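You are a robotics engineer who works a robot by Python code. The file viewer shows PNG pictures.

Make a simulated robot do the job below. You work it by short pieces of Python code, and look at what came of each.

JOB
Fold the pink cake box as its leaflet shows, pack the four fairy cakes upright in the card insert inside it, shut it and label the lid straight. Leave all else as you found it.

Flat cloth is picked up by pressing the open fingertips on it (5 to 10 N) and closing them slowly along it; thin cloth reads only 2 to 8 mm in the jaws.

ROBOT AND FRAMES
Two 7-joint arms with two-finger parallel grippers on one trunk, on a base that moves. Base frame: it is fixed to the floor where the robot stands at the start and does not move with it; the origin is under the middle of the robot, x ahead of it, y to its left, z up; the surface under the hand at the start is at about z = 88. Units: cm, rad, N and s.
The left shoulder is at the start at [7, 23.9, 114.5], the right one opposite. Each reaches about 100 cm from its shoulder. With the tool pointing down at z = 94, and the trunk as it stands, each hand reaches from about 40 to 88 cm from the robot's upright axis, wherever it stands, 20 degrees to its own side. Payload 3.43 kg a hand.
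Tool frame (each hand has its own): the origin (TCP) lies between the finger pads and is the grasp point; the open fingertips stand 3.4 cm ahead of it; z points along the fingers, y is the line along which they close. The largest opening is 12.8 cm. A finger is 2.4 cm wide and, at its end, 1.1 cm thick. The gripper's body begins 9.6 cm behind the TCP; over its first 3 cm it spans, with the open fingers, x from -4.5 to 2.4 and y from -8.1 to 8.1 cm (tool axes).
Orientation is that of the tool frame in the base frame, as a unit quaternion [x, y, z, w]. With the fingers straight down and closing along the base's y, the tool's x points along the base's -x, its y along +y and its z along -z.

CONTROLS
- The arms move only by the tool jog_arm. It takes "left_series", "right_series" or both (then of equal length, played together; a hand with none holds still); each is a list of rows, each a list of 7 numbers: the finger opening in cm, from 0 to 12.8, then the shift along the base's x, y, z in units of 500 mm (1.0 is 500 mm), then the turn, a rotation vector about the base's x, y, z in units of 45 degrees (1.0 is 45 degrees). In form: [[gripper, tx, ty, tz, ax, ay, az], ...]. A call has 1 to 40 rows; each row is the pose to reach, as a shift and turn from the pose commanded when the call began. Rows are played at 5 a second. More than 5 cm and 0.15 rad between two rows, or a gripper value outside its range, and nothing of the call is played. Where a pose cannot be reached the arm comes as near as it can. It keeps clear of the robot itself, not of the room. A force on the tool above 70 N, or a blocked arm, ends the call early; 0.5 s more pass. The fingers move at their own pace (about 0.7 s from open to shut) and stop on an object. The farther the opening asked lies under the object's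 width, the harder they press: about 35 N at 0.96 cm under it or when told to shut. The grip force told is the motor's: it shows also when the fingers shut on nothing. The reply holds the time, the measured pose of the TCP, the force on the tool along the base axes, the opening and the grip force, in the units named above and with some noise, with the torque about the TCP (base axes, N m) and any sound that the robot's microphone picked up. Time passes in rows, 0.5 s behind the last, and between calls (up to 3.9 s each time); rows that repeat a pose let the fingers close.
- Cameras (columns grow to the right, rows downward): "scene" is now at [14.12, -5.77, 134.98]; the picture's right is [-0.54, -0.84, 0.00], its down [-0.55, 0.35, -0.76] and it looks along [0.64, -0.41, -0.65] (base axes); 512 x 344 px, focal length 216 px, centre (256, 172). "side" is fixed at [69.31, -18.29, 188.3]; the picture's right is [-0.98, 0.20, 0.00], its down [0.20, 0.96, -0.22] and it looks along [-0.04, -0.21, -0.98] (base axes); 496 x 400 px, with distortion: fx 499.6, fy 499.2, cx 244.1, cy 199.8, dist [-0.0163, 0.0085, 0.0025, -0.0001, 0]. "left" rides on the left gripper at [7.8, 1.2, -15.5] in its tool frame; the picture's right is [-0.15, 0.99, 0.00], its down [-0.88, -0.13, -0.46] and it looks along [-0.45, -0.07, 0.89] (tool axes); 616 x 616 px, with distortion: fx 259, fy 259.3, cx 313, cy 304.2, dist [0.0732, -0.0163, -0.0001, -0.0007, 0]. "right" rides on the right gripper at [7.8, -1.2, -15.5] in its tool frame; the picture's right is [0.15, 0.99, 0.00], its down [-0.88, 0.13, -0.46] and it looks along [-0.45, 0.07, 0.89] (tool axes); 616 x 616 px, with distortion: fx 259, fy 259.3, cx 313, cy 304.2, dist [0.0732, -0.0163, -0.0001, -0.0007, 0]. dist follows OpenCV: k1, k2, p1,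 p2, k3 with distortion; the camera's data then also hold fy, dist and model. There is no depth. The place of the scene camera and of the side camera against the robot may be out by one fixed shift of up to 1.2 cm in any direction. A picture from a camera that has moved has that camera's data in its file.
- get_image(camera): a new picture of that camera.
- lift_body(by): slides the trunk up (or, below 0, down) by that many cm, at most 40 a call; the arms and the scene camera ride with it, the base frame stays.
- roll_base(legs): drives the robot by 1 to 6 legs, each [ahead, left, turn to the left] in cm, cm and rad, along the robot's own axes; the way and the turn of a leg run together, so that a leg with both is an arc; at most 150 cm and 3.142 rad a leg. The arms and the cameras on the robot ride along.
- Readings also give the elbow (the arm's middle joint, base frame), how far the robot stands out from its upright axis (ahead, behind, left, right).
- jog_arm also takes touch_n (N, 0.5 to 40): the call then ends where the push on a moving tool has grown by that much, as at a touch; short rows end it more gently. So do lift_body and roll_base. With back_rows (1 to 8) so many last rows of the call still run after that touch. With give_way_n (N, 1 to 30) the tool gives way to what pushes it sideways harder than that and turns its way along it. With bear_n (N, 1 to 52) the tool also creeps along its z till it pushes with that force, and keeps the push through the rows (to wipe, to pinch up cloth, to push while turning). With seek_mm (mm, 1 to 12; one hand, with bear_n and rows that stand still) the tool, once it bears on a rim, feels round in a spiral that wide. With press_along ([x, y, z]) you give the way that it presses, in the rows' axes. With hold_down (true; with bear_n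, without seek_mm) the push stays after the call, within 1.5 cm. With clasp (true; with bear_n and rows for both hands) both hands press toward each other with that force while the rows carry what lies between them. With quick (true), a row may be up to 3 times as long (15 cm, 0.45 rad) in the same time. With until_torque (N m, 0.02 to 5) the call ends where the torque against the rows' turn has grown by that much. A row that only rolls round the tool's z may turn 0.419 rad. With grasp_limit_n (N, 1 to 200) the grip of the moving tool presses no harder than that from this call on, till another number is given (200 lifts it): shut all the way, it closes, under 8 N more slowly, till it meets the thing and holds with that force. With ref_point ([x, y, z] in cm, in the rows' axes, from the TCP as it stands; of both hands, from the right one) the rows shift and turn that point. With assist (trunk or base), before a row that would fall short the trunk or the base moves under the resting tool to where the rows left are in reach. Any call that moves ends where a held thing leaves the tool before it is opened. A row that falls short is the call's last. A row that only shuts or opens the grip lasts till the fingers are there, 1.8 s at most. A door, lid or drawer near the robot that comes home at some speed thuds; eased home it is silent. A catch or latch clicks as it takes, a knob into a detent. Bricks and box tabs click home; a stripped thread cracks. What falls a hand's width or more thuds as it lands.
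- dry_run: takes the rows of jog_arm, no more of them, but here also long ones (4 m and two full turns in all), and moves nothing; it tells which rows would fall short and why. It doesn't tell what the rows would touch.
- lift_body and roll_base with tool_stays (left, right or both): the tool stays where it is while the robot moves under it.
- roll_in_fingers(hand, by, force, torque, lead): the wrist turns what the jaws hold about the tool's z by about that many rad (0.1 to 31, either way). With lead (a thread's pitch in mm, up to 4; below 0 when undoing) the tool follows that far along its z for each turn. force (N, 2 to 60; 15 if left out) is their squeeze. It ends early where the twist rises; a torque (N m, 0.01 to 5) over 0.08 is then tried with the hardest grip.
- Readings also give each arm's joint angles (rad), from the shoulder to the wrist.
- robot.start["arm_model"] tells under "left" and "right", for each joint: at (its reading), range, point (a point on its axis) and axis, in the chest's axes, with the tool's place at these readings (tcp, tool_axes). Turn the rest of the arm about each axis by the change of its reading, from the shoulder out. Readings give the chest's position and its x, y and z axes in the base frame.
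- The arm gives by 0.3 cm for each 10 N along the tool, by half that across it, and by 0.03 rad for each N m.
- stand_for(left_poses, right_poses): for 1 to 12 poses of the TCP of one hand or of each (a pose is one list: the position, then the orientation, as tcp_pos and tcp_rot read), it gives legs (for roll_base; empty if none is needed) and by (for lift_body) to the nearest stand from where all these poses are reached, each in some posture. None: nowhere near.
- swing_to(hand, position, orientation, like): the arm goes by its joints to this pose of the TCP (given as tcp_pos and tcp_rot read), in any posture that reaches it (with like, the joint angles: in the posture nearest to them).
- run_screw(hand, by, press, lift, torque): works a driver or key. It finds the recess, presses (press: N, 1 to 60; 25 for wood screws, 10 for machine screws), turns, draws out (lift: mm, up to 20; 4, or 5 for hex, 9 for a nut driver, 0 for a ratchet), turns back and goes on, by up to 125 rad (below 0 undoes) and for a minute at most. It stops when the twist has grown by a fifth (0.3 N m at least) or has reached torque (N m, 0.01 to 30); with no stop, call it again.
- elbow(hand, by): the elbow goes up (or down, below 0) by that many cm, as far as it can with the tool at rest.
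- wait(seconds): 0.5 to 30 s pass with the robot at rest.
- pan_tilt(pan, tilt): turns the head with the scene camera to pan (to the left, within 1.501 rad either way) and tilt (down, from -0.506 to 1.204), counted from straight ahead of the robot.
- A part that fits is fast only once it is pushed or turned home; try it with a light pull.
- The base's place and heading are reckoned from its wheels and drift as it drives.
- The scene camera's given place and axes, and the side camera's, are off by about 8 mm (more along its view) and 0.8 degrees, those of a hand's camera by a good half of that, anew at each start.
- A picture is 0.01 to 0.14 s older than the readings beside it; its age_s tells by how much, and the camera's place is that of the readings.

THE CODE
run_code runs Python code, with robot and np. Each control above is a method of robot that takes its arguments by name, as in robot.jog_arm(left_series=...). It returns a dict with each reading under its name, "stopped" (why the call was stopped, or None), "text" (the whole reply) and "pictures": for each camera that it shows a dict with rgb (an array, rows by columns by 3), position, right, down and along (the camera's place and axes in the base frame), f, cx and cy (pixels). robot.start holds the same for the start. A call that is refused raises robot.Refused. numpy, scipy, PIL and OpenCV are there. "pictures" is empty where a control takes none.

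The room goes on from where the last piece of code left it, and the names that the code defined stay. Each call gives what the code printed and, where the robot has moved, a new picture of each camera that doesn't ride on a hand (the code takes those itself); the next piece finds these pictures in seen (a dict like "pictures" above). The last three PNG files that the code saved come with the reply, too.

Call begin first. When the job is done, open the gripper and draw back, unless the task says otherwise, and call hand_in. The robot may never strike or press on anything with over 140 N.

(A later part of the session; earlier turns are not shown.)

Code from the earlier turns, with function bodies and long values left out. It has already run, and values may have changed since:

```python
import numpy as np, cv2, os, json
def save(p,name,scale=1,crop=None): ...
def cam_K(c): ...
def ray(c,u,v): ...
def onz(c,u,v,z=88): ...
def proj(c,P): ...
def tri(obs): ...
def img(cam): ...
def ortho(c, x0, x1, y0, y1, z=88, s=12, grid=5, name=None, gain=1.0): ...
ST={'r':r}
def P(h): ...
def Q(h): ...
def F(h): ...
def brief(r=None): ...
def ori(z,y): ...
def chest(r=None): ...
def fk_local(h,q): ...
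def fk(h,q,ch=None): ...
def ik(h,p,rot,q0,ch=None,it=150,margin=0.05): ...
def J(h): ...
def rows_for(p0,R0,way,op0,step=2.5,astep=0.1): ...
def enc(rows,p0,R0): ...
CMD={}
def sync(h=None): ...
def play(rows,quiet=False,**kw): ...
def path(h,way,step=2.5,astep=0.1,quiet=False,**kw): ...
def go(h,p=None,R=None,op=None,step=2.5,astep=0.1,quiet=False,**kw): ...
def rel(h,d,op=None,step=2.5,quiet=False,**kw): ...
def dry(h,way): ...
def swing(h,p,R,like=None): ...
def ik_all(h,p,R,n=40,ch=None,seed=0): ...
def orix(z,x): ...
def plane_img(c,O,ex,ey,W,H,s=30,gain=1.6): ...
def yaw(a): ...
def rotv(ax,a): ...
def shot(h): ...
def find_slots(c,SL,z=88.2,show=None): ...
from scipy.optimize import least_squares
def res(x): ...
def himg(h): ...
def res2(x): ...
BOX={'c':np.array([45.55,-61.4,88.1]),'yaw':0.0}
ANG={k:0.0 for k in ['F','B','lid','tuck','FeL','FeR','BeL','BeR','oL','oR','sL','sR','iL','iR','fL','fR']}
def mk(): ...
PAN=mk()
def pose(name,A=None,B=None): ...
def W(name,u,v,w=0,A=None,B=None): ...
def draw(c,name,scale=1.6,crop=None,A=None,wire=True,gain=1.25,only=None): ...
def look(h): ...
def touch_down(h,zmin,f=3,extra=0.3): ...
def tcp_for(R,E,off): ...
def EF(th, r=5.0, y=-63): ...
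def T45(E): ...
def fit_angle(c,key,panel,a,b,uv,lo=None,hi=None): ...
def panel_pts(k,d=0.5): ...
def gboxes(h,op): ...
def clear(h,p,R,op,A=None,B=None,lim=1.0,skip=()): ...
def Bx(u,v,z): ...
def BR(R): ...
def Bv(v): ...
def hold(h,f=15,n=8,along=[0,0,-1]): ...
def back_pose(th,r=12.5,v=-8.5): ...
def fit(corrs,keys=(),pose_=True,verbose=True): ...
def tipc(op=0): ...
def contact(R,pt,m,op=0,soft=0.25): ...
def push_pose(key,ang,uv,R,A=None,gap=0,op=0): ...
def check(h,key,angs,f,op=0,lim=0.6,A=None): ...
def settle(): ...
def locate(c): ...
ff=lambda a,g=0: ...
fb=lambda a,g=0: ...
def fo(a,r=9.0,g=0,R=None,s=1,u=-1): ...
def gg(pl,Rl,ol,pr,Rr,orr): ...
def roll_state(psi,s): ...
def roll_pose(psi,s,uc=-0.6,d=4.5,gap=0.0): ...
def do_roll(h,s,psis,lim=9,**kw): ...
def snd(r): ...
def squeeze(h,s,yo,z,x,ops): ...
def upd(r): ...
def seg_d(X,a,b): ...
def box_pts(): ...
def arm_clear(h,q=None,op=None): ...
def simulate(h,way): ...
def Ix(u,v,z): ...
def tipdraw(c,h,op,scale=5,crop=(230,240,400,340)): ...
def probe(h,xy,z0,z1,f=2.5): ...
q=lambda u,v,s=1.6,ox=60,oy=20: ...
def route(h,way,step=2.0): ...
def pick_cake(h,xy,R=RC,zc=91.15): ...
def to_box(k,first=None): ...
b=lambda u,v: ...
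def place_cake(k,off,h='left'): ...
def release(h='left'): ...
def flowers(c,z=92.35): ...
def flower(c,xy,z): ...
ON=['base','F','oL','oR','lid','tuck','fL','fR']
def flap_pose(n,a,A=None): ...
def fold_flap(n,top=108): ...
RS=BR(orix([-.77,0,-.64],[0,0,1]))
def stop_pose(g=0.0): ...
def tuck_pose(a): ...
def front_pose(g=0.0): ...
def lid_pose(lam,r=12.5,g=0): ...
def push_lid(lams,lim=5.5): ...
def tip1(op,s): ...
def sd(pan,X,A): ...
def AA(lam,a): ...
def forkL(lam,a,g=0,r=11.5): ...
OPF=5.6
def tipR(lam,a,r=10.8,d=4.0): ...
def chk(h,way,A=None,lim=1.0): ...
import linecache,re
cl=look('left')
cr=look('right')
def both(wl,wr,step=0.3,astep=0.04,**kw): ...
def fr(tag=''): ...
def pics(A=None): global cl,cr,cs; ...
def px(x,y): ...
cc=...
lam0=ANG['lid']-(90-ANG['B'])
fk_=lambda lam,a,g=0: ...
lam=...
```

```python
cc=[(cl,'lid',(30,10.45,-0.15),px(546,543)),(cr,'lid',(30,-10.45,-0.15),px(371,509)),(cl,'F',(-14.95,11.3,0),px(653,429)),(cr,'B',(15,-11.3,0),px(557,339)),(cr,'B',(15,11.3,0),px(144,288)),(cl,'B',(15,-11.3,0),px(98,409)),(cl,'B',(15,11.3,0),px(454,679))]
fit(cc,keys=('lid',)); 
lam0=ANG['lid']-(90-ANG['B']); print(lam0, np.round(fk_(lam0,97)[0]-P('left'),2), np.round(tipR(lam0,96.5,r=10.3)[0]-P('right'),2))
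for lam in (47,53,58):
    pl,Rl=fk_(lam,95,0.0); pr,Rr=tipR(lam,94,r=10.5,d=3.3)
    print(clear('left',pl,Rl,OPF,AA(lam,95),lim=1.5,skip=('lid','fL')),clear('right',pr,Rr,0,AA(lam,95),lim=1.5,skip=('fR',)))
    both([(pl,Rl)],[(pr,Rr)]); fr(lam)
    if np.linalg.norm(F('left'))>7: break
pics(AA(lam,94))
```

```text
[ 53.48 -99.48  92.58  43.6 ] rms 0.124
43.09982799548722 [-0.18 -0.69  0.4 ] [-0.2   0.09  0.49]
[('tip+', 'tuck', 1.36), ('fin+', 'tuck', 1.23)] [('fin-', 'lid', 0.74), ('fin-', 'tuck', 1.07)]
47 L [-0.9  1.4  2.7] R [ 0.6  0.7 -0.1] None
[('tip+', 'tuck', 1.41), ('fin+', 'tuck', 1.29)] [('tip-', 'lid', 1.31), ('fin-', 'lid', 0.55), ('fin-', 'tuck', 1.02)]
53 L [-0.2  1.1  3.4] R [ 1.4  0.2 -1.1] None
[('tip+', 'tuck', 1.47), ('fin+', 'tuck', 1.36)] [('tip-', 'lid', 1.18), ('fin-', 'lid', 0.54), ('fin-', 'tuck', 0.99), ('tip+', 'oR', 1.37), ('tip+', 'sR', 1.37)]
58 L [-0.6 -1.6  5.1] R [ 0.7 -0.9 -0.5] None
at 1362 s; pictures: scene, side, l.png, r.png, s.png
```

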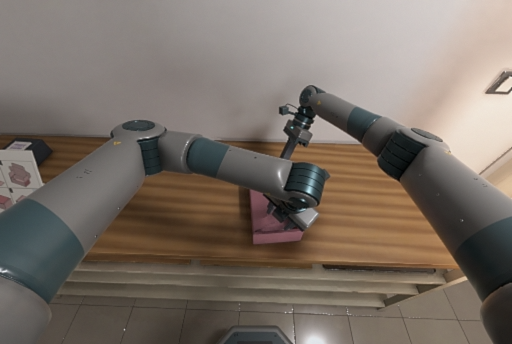

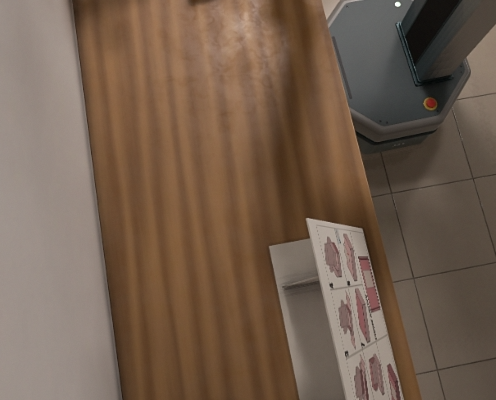

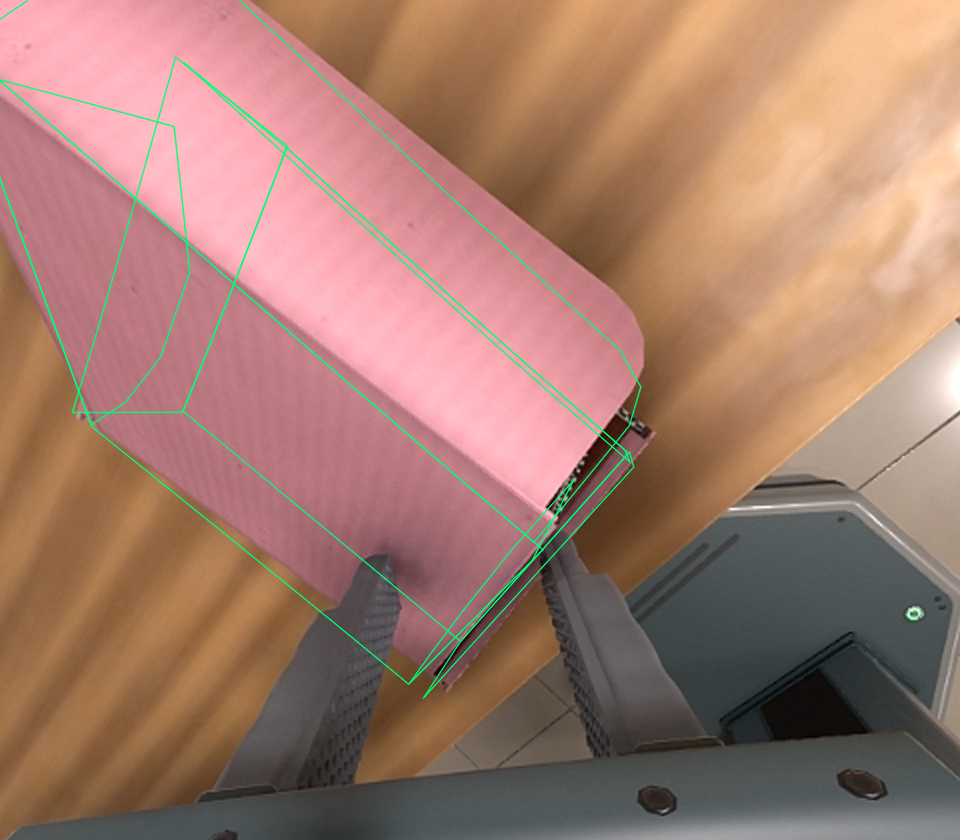

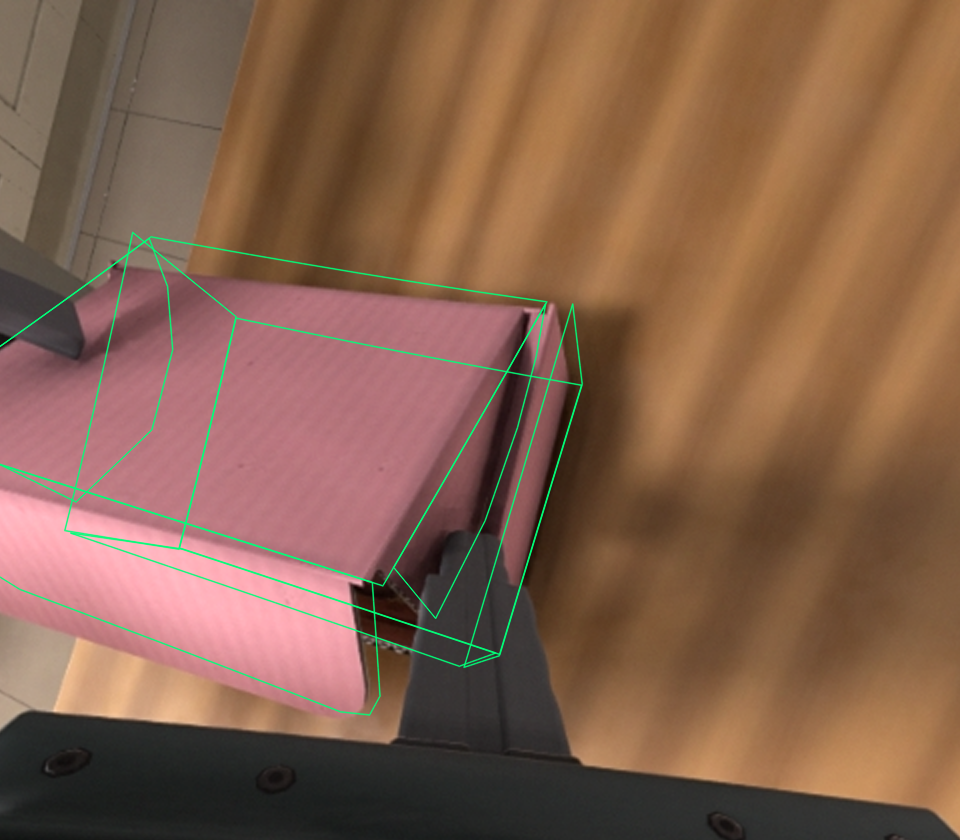

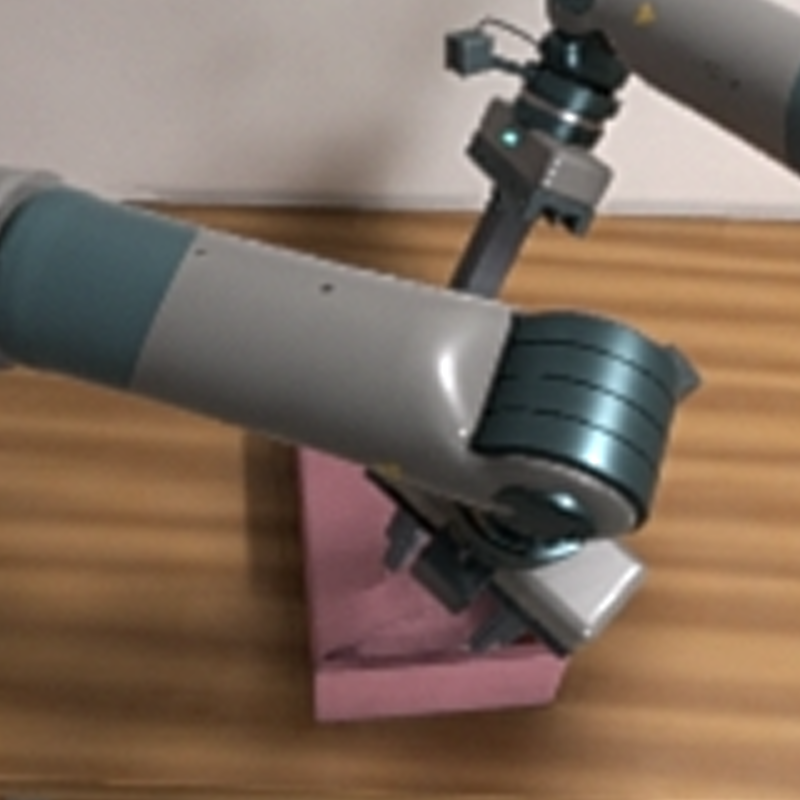

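```python
pl,Rl=CMD['left']; pr,Rr=CMD['right']
both([(pl+[-0.9,0,0.1],Rl)],[(pr+[1.0,0,0.2],Rr)]); fr('out')
both([(pl+[-1.3,1.0,1.6],Rl),(pl+[-2,3,4.2],Rl)],[(pr+[2.2,0,1.5],Rr),(pr+[3.5,0,4],Rr)],step=0.5); fr('up')
RV=ori([0,0.62,-0.78],[1,0,0])
path('right',[(pr+[4,-6,10],None,0),([55,-119,108],RV,12.8)],step=2,quiet=True)
RLV=ori([0,-0.7,-0.7],[-1,0,0])
path('left',[(pl+[-2,8,8],None,OPF),([53,-83,107],RLV,8)],step=2)
cl=look('left'); cr=look('right'); cs=img('scene')
draw(cl,'l.png',scale=2,crop=(80,0,560,420),only=ON); draw(cr,'r.png',scale=2,crop=(80,0,560,420),only=ON); draw(cs,'s.png',scale=5,crop=(190,100,350,260),wire=False)
```

```text
out L [1.4 2.1 2.7] R [0.  0.6 0. ] None
up L [-0.4  0.  -0.3] R [ 0.4 -0.5  0.3] None
t 1374.3 stopped: None
  left p [ 52.83 -82.93 106.8 ] z [-0.   -0.71 -0.71] y [-1.   -0.    0.01] F [ 0.   0.1 -0.7] op 7.97 g 0.1 elb [ 33. -40. 130.] q [ 1.28  0.87 -1.58  1.88 -1.26  0.78 -0.83]
  right p [  54.88 -119.21  108.  ] z [-0.    0.62 -0.78] y [ 1.  0. -0.] F [-0.2  0.  -0.8] op 12.81 g 0.1 elb [  27. -153.  127.] q [ 1.    1.02 -1.11  1.79 -1.32  1.18 -0.97]
  ! left joints allow a turn about the tool's z of: [2.094, -4.887]
at 1375 s; pictures: scene, side, l.png, r.png, s.png
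```

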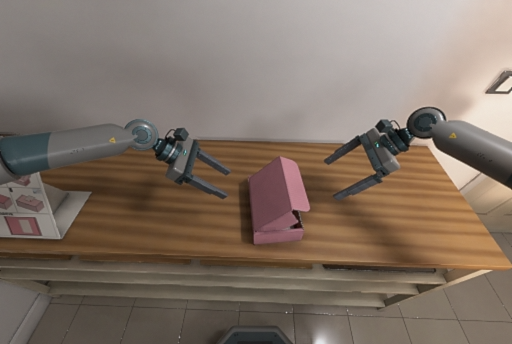

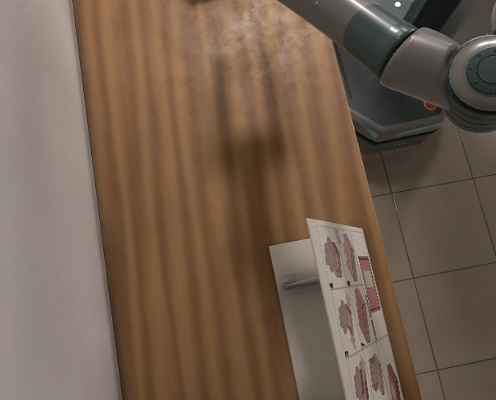

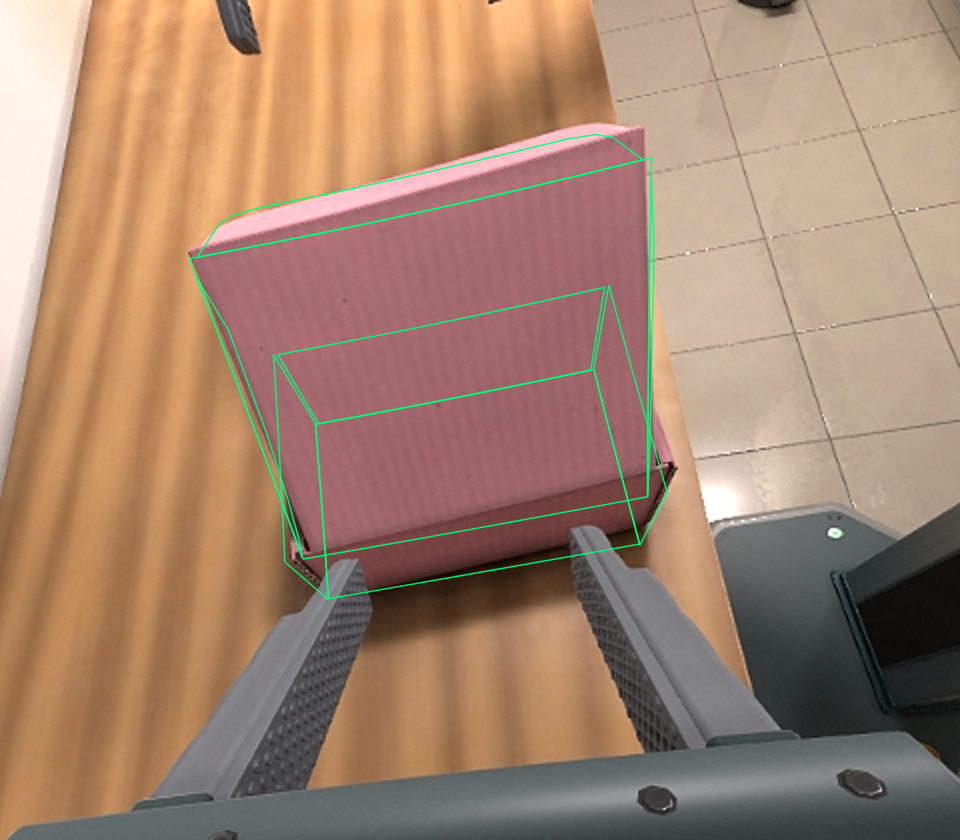

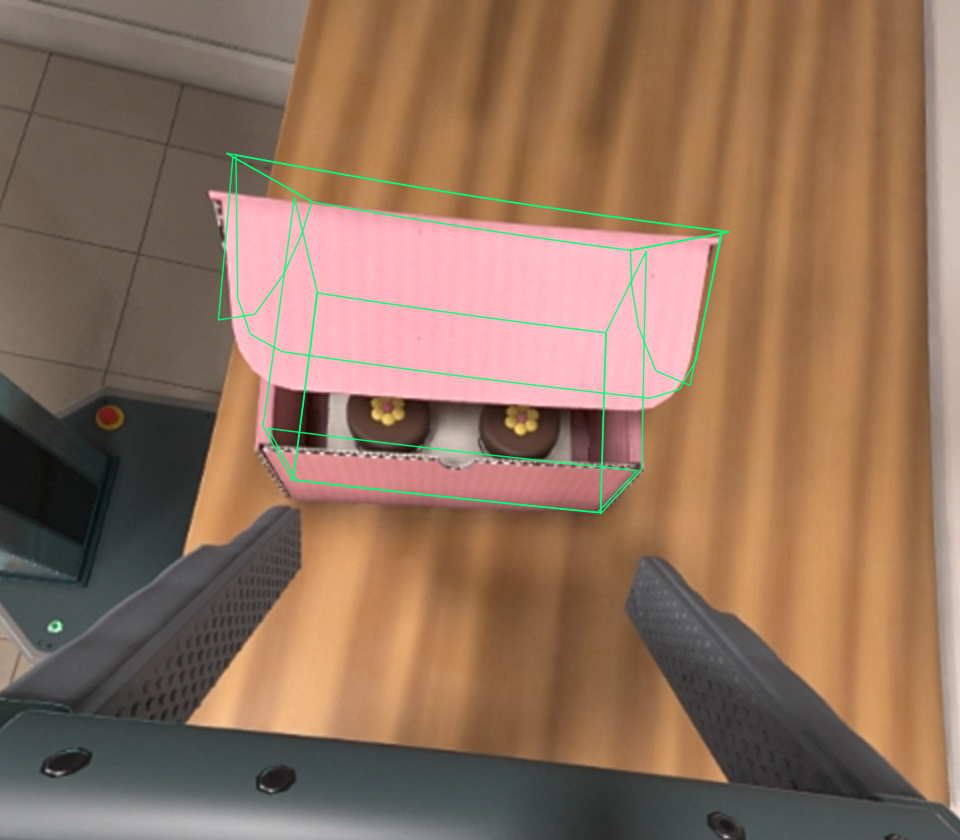

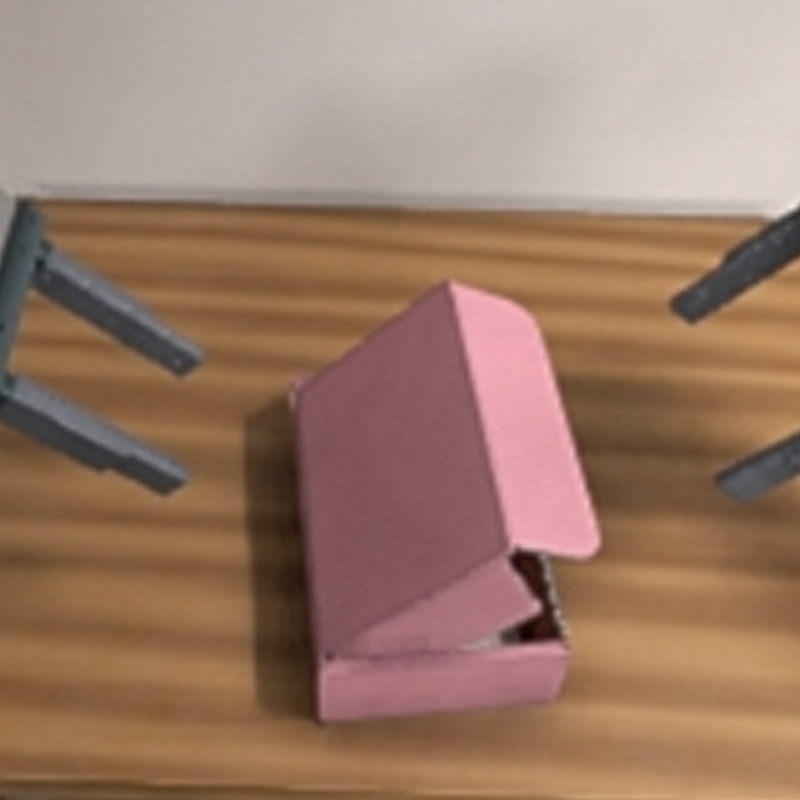

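```python
cc=[(cl,'lid',(30,10.45,-0.15),px(644,127)),(cl,'lid',(30,-10.45,-0.15),px(189,252)),(cr,'lid',(30,10.45,-0.15),px(209,192)),(cr,'lid',(30,-10.45,-0.15),px(721,239)),
(cr,'F',(-14.95,11.3,0),px(263,447)),(cr,'F',(-14.95,-11.3,0),px(637,466)),(cl,'B',(15,11.3,0),px(671,464)),(cl,'B',(15,-11.3,0),px(297,552)),
(cr,'tuck',(36.8,8.3,-0.15),px(300,391)),(cr,'tuck',(36.8,-8.3,-0.15),px(640,409)),(cr,'base',(-7.72,-11.55,0),px(604,512)),(cr,'base',(-7.72,11.55,0),px(289,497))]
fit(cc,keys=('lid','tuck','B','F')); ANG['fL']=ANG['fR']=87
draw(cl,'l.png',scale=3,crop=(150,30,450,330),only=ON); draw(cr,'r.png',scale=3,crop=(160,60,470,290),only=ON)
print(W('lid',15,0),W('F',-14.95,0),W('tuck',36.8,0),W('lid',30,0))
print(RS.as_matrix().round(2))
```

```text
[  53.17 -100.23   96.3    41.63   87.85   92.02   90.68] rms 0.108
[ 52.349 -92.812  95.425] [  54.006 -107.819   95.379] [  54.044 -108.165  101.774] [  53.485 -103.103  106.279]
[[-0.   -1.   -0.  ]
 [-0.64  0.   -0.77]
 [ 0.77  0.   -0.64]]
at 1375 s; pictures: l.png, r.png
```

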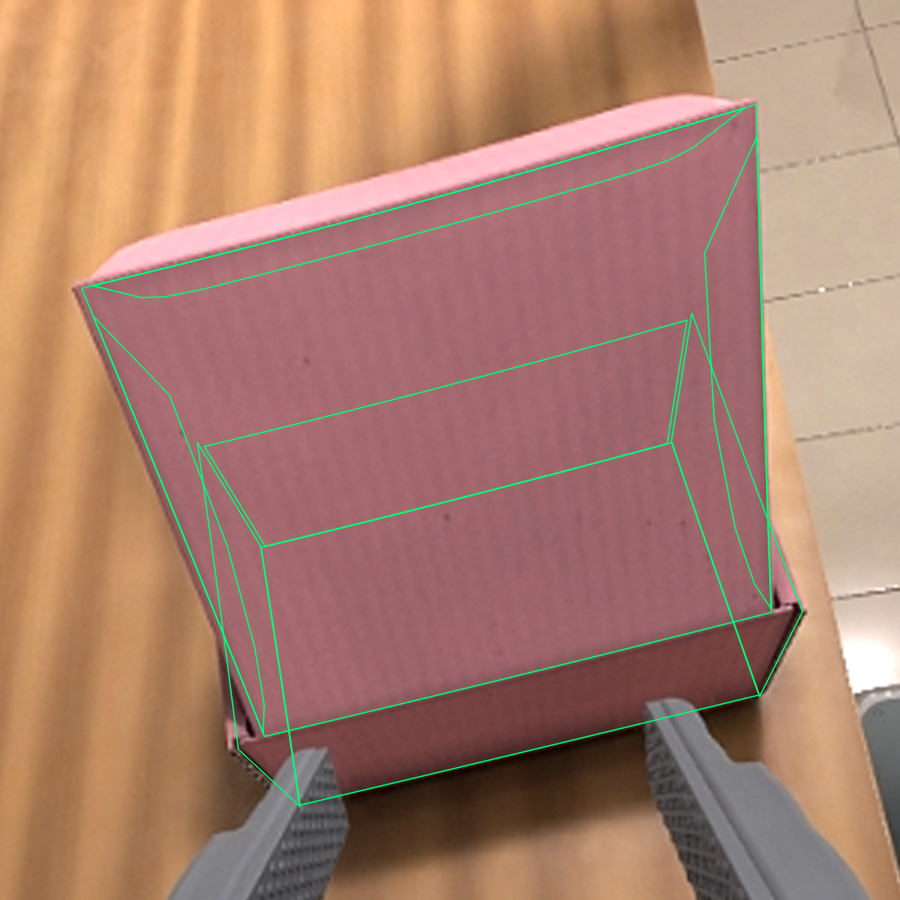

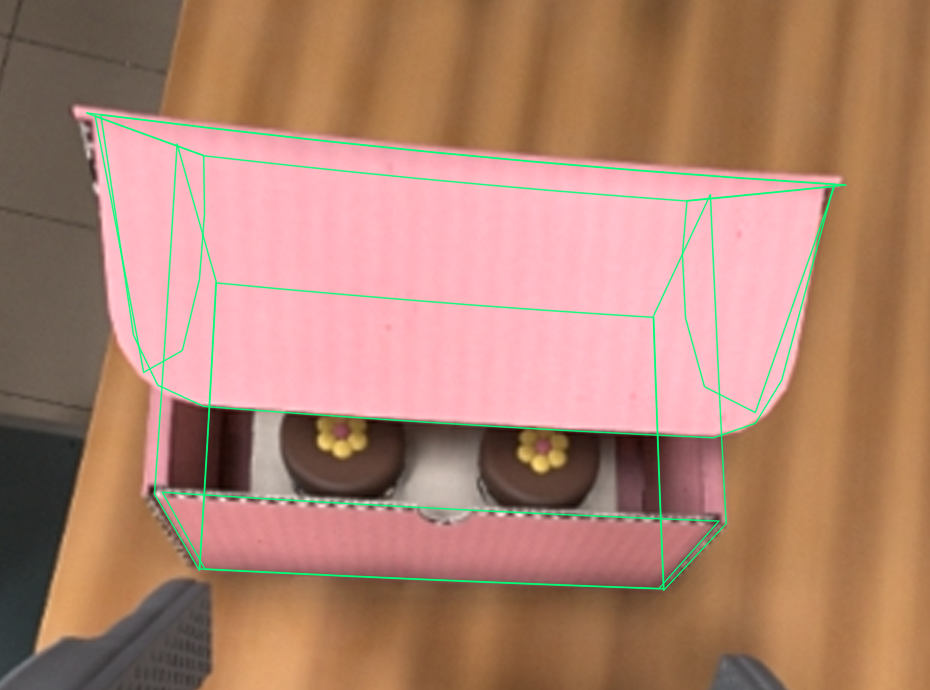

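```python
cc2=cc[:8]+cc[10:]+[(cl,'tuck',(36.8,7.8,-0.15),(150+675/3,30+95/3)),(cl,'tuck',(36.8,-7.8,-0.15),(150+165/3,30+231/3)),(cr,'tuck',(36.8,7.7,-0.15),px(300,391)),(cr,'tuck',(36.8,-7.7,-0.15),px(640,409))]
fit(cc2,keys=('lid','tuck','B','F'))
PAN['tuck']=('lid',(30.0,0),(1,0),[(30,-9.85),(34.7,-9.85),(36.2,-9.25),(36.8,-7.8),(36.8,7.8),(36.2,9.25),(34.7,9.85),(30,9.85)])
draw(cl,'l.png',scale=3,crop=(150,30,450,330),only=ON); draw(cr,'r.png',scale=3,crop=(160,60,470,290),only=ON)
def toB(p): return yaw(BOX['yaw']).inv().apply(np.array(p)-np.r_[BOX['c'][:2],88])
print('hinge',toB(W('lid',15,0)),'front top',toB(W('F',-14.95,0)))
for lam in (55,60,63,65,67,70,75,80,90):
    print(lam,[ (t,np.round(toB(W('tuck',36.8,0,-0.15,dict(AA(lam,87),tuck=t)))[[0,2]],2).tolist()) for t in (70,95,100,105,110,115)])
```

```text
[  53.08 -100.24   95.87   41.51   74.59   91.58   90.65] rms 0.346
hinge [7.519 0.    7.427] front top [-7.638  0.     7.38 ]
55 [(70, [-10.42, 12.25]), (95, [-8.3, 10.22]), (100, [-7.78, 9.93]), (105, [-7.24, 9.69]), (110, [-6.67, 9.5]), (115, [-6.1, 9.36])]
60 [(70, [-10.78, 10.67]), (95, [-8.48, 8.83]), (100, [-7.94, 8.59]), (105, [-7.38, 8.4]), (110, [-6.8, 8.26]), (115, [-6.21, 8.17])]
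63 [(70, [-10.92, 9.71]), (95, [-8.53, 7.99]), (100, [-7.98, 7.78]), (105, [-7.41, 7.62]), (110, [-6.82, 7.51]), (115, [-6.23, 7.45])]
65 [(70, [-10.99, 9.06]), (95, [-8.54, 7.43]), (100, [-7.98, 7.24]), (105, [-7.4, 7.1]), (110, [-6.82, 7.01]), (115, [-6.23, 6.97])]
67 [(70, [-11.04, 8.42]), (95, [-8.53, 6.87]), (100, [-7.96, 6.7]), (105, [-7.38, 6.58]), (110, [-6.79, 6.51]), (115, [-6.2, 6.49])]
70 [(70, [-11.06, 7.44]), (95, [-8.48, 6.03]), (100, [-7.91, 5.89]), (105, [-7.32, 5.8]), (110, [-6.73, 5.76]), (115, [-6.13, 5.77])]
75 [(70, [-10.99, 5.83]), (95, [-8.3, 4.64]), (100, [-7.71, 4.55]), (105, [-7.12, 4.51]), (110, [-6.53, 4.52]), (115, [-5.94, 4.59])]
80 [(70, [-10.78, 4.22]), (95, [-8.0, 3.27]), (100, [-7.4, 3.23]), (105, [-6.81, 3.24]), (110, [-6.22, 3.31]), (115, [-5.64, 3.42])]
90 [(70, [-9.95, 1.09]), (95, [-7.04, 0.64]), (100, [-6.45, 0.7]), (105, [-5.87, 0.82]), (110, [-5.3, 0.99]), (115, [-4.74, 1.2])]
at 1375 s; pictures: l.png, r.png
```

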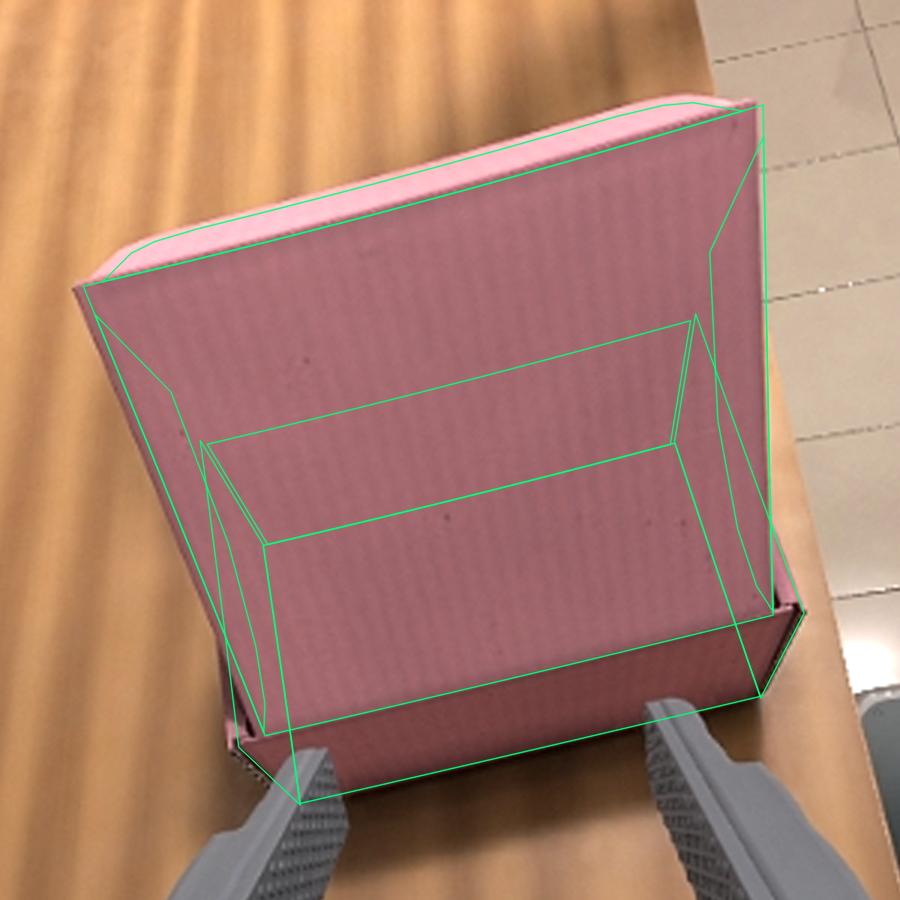

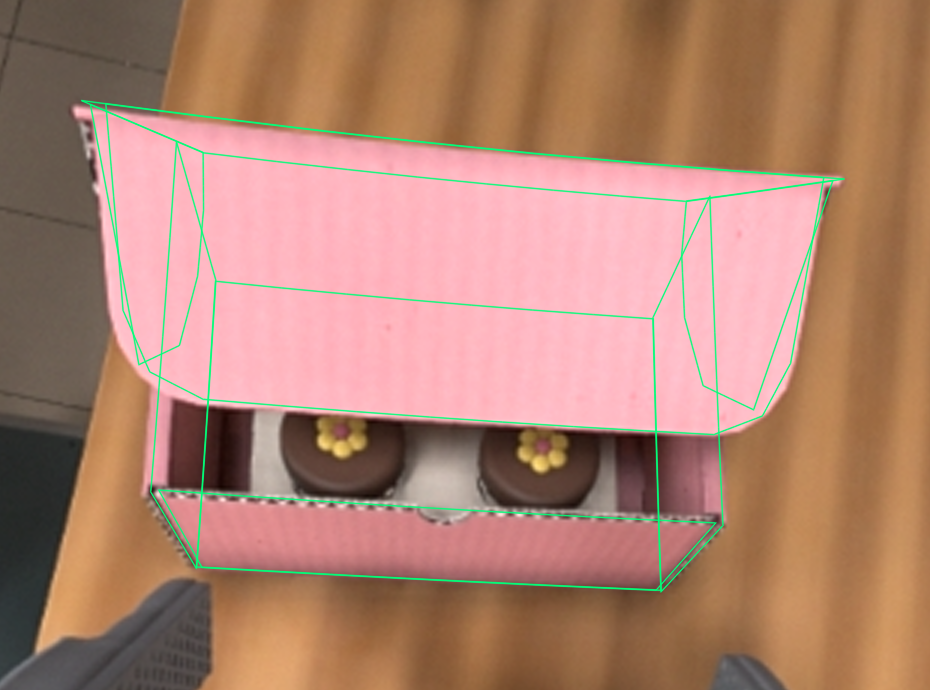

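```python
fit(cc[:8]+cc[10:],keys=('lid','B','F')); ANG['tuck']=72
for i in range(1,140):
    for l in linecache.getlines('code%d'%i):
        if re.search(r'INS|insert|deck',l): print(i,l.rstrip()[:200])
Rv=BR(orix([0,np.sin(np.radians(18)),-np.cos(np.radians(18))],[0,-1,0]))
campos=Bx(-5.8,-23,31); pv=campos-Rv.apply([7.8,-1.2,-15.5])
way=[([64,-117,112],None,12.8),(pv+[1,-6,4],Rv,12.8),(pv,Rv,12.8)]
print(pv,chk('right',way,lim=2)); print(dry('right',way)); simulate('right',way)
```

```text
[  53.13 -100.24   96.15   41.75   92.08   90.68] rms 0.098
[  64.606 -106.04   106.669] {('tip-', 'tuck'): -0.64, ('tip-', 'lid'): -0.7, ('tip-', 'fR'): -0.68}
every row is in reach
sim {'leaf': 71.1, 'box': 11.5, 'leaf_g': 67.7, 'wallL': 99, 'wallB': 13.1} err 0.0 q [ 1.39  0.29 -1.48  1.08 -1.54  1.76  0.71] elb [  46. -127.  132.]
at 1375 s; pictures: scene, side
```

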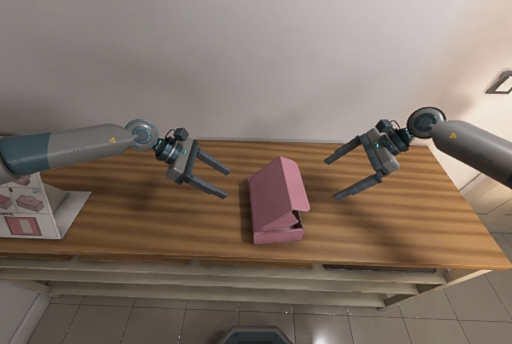

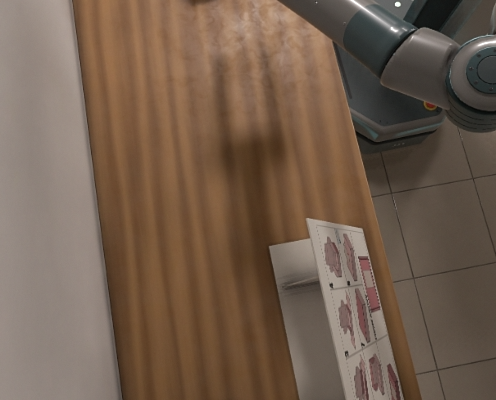

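```python
campos=Bx(-6.2,-27.5,32); pv=campos-Rv.apply([7.8,-1.2,-15.5])
way=[([66,-119,112],None,12.8),(pv+[1,-8,4],Rv,12.8),(pv,Rv,12.8)]
w=chk('right',way,lim=2); print(pv,w)
if min(list(w.values())+[9])>1:
    path('right',way,step=2); cr=look('right')
    draw(cr,'r.png',scale=2,crop=(80,100,560,520),wire=False,gain=1.6)
    u=proj(cr,np.array([Bx(-7,0,2)]))[0]; print(u)
    draw(cr,'r2.png',scale=6,crop=(u[0]-70,u[1]-90,u[0]+70,u[1]+60),only=['F','base'],gain=2)
```

```text
[  69.123 -105.956  107.669] {}
t 1382.2 stopped: None
  left p [ 52.99 -82.7  106.86] z [-0.   -0.71 -0.71] y [-1. -0.  0.] F [ 0.1  0.1 -0.7] op 7.97 g 0.2 elb [ 32. -40. 130.] q [ 1.28  0.87 -1.58  1.88 -1.27  0.78 -0.83]
  right p [  69.14 -106.03  107.72] z [-0.3  -0.03 -0.95] y [ 0.11 -0.99  0.  ] F [ 0.2 -0.5  0.6] op 12.81 g 0.1 elb [  47. -123.  132.] q [ 1.42  0.19 -1.46  0.83 -1.58  1.79  0.55]
  ! right joints allow a turn about the tool's z of: [2.443, -3.491]
[300.385 289.317]
at 1383 s; pictures: scene, side, r.png, r2.png
```

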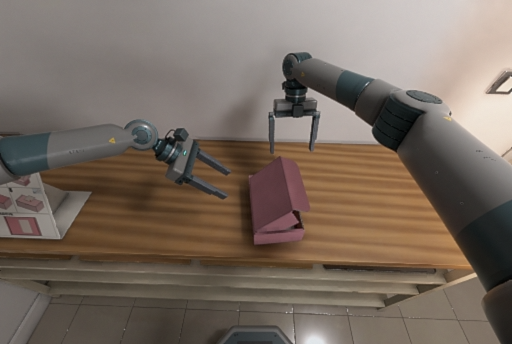

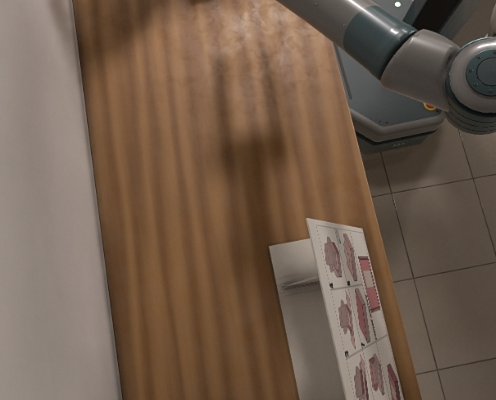

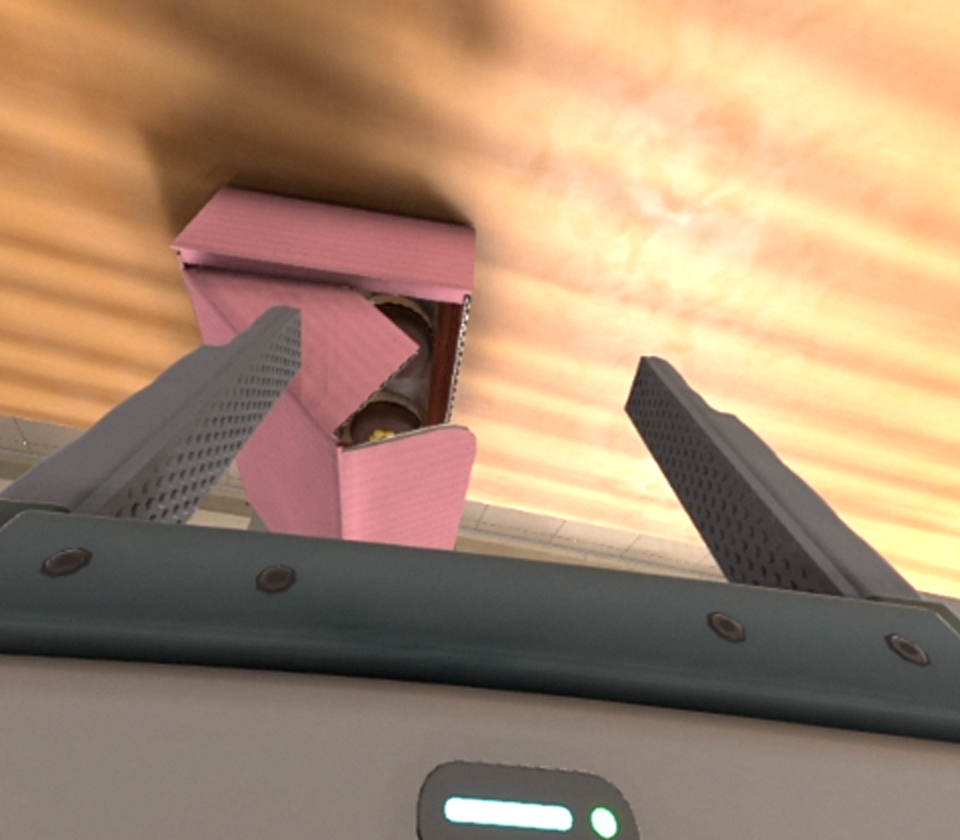

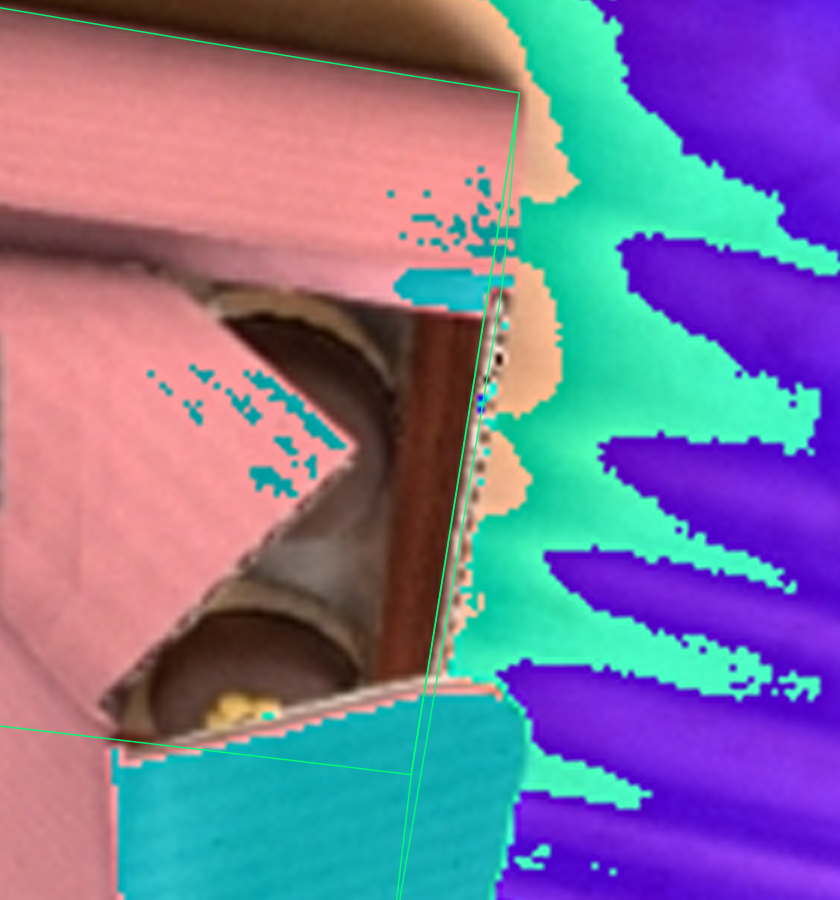

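```python
OPT=4.3
def AT(lam,t): return dict(ANG,lid=lam+(90-ANG['B']),fL=88,fR=88,tuck=t)
def forkT(lam,t,gl=0,gt=0,da=35):
    A=AT(lam,t); b=np.radians(90-lam+da); R_=BR(orix([np.cos(b),0,-np.sin(b)],[0,-1,0]))
    def f(x):
        p=Bx(x[0],0,x[1]); return [sd('lid',R_.apply(tip1(OPT,-1))+p,A)[0]-gl, sd('tuck',R_.apply(tip1(OPT,1))+p,A)[0]-gt]
    x=least_squares(f,toB(W('lid',30,0,0,A))[[0,2]]).x; p=Bx(x[0],0,x[1])
    ST['c']=(30-sd('lid',R_.apply(tip1(OPT,-1))+p,A)[1][0],sd('tuck',R_.apply(tip1(OPT,1))+p,A)[1][0]-30)
    return p,R_
lamN=ANG['lid']-(90-ANG['B']); print(lamN)
for lam,t in ((lamN,72),(52,82),(58,108),(65,108),(69,108),(72,101)):
    p,R_=forkT(lam,t); print(lam,t,np.round(toB(p),1),np.round(ST['c'],1),clear('right',p,R_,OPT,AT(lam,t),lim=1.5))
def stop2(g=0,z=4.8):
    R_=yaw(BOX['yaw']-90)*RS; return contact(R_,W('B',7.72+z-0.15,0,-0.15-g),Bv([1,0,0]),op=8),R_
p,R_=forkT(lamN,72,0.6,0.6)
wr=[(CMD['right'][0]+[0,0,9],None,OPT),(p+[0,0,7],R_,OPT),(p,R_,OPT)]
wl=[(stop2(3)[0]+[0,0,2],stop2()[1],8),(*stop2(0.5),8)]
print(chk('right',wr),chk('left',wl)); print(dry('right',wr+[forkT(58,108),forkT(70,108)]),dry('left',wl)); simulate('right',wr+[forkT(58,108),forkT(70,108)]); simulate('left',wl)
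print(gg(*stop2(),8,p,R_,OPT))
```

```text
43.82509603719099
43.82509603719099 72 [-4.6 -0.  20.5] [1.2 3.7] [('tip-', 'lid', 0.09), ('tip+', 'tuck', -0.0), ('tip-', 'tuck', 0.67)]
52 82 [-5.9  0.  18.2] [1.8 3.5] [('tip-', 'lid', 0.02), ('tip+', 'tuck', -0.03), ('tip-', 'tuck', 1.03)]
58 108 [-5.6  0.  15.9] [3.4 3.5] [('tip-', 'lid', -0.02), ('tip+', 'tuck', -0.02)]
65 108 [-6.5 -0.  14.3] [3.4 3.5] [('tip-', 'lid', -0.02), ('tip+', 'tuck', -0.02)]
69 108 [-7.   0.  13.3] [3.4 3.5] [('tip+', 'F', 1.14), ('tip-', 'lid', -0.02), ('tip+', 'tuck', -0.02)]
72 101 [-7.7 -0.  12.7] [3.  3.4] [('tip+', 'F', 0.7), ('tip-', 'lid', -0.03), ('tip+', 'tuck', -0.02)]
{('tip-', 'lid'): 0.59, ('tip+', 'tuck'): 0.57, ('tip-', 'tuck'): 0.91} {('tip+', 'B'): 0.45, ('tip-', 'B'): 0.45}
every row is in reach every row is in reach
sim {'leaf': 72.1, 'box': 7.5, 'leaf_g': 67.9, 'wallL': 99, 'wallB': 9.6} err 0.0 q [ 1.    0.79 -1.24  1.78 -1.53  1.12  0.72] elb [  33. -146.  122.]
sim {'leaf': 20.2, 'box': 13.1, 'leaf_g': 29.5, 'wallL': 68.7, 'wallB': 34.1} err 0.0 q [ 1.05  0.73 -1.65  1.75 -1.43  0.47 -0.8 ] elb [ 33. -44. 122.]
(16.0, 'righttip-', 'tip-')
at 1383 s; pictures: scene, side
```

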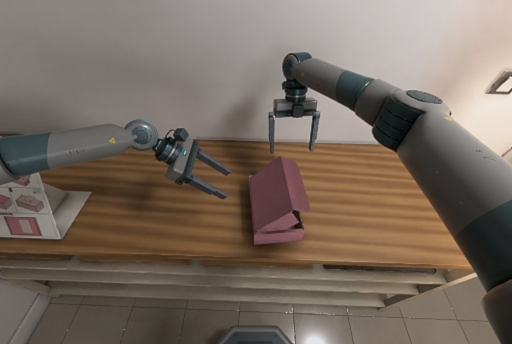

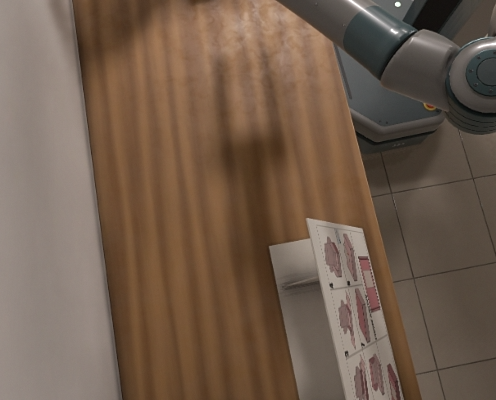

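```python
path('left',wl,step=1.5,quiet=True); go('left',*stop2(0.05),step=0.2,quiet=True)
path('right',wr,step=1.5,quiet=True); fr('start')
for lam,t in ((lamN+1,73),(50,80),(55,90),(57,100)):
    go('right',*forkT(lam,t),step=0.3,astep=0.04,quiet=True); fr((lam,t))
    if np.linalg.norm(F('right'))>10: break
def pics2(A):
    global cl,cr,cs
    cl=look('left'); cr=look('right'); cs=img('scene')
    draw(cr,'r.png',scale=2.5,crop=(130,60,510,400),only=ON,A=A); draw(cl,'l.png',scale=2,crop=(80,0,560,420),only=ON,A=A); draw(cs,'s.png',scale=7,crop=(230,140,350,260),wire=False)
pics2(AT(lam,t))
```

```text
start L [-0.2  0.5  0.8] R [-0.5 -0.1  0.3] None
(np.float64(44.82509603719099), 73) L [ 0.3 -0.6 -0.4] R [-0.1  0.3  1.4] None
(50, 80) L [-0.6  0.3  0.3] R [ 0.3 -0.3  1.5] None
(55, 90) L [0.  0.2 0.2] R [-0.6 -1.6  1.9] None
(57, 100) L [-1.   1.1 -0.6] R [-0.3 -2.   3.6] None
at 1399 s; pictures: scene, side, r.png, l.png, s.png
```

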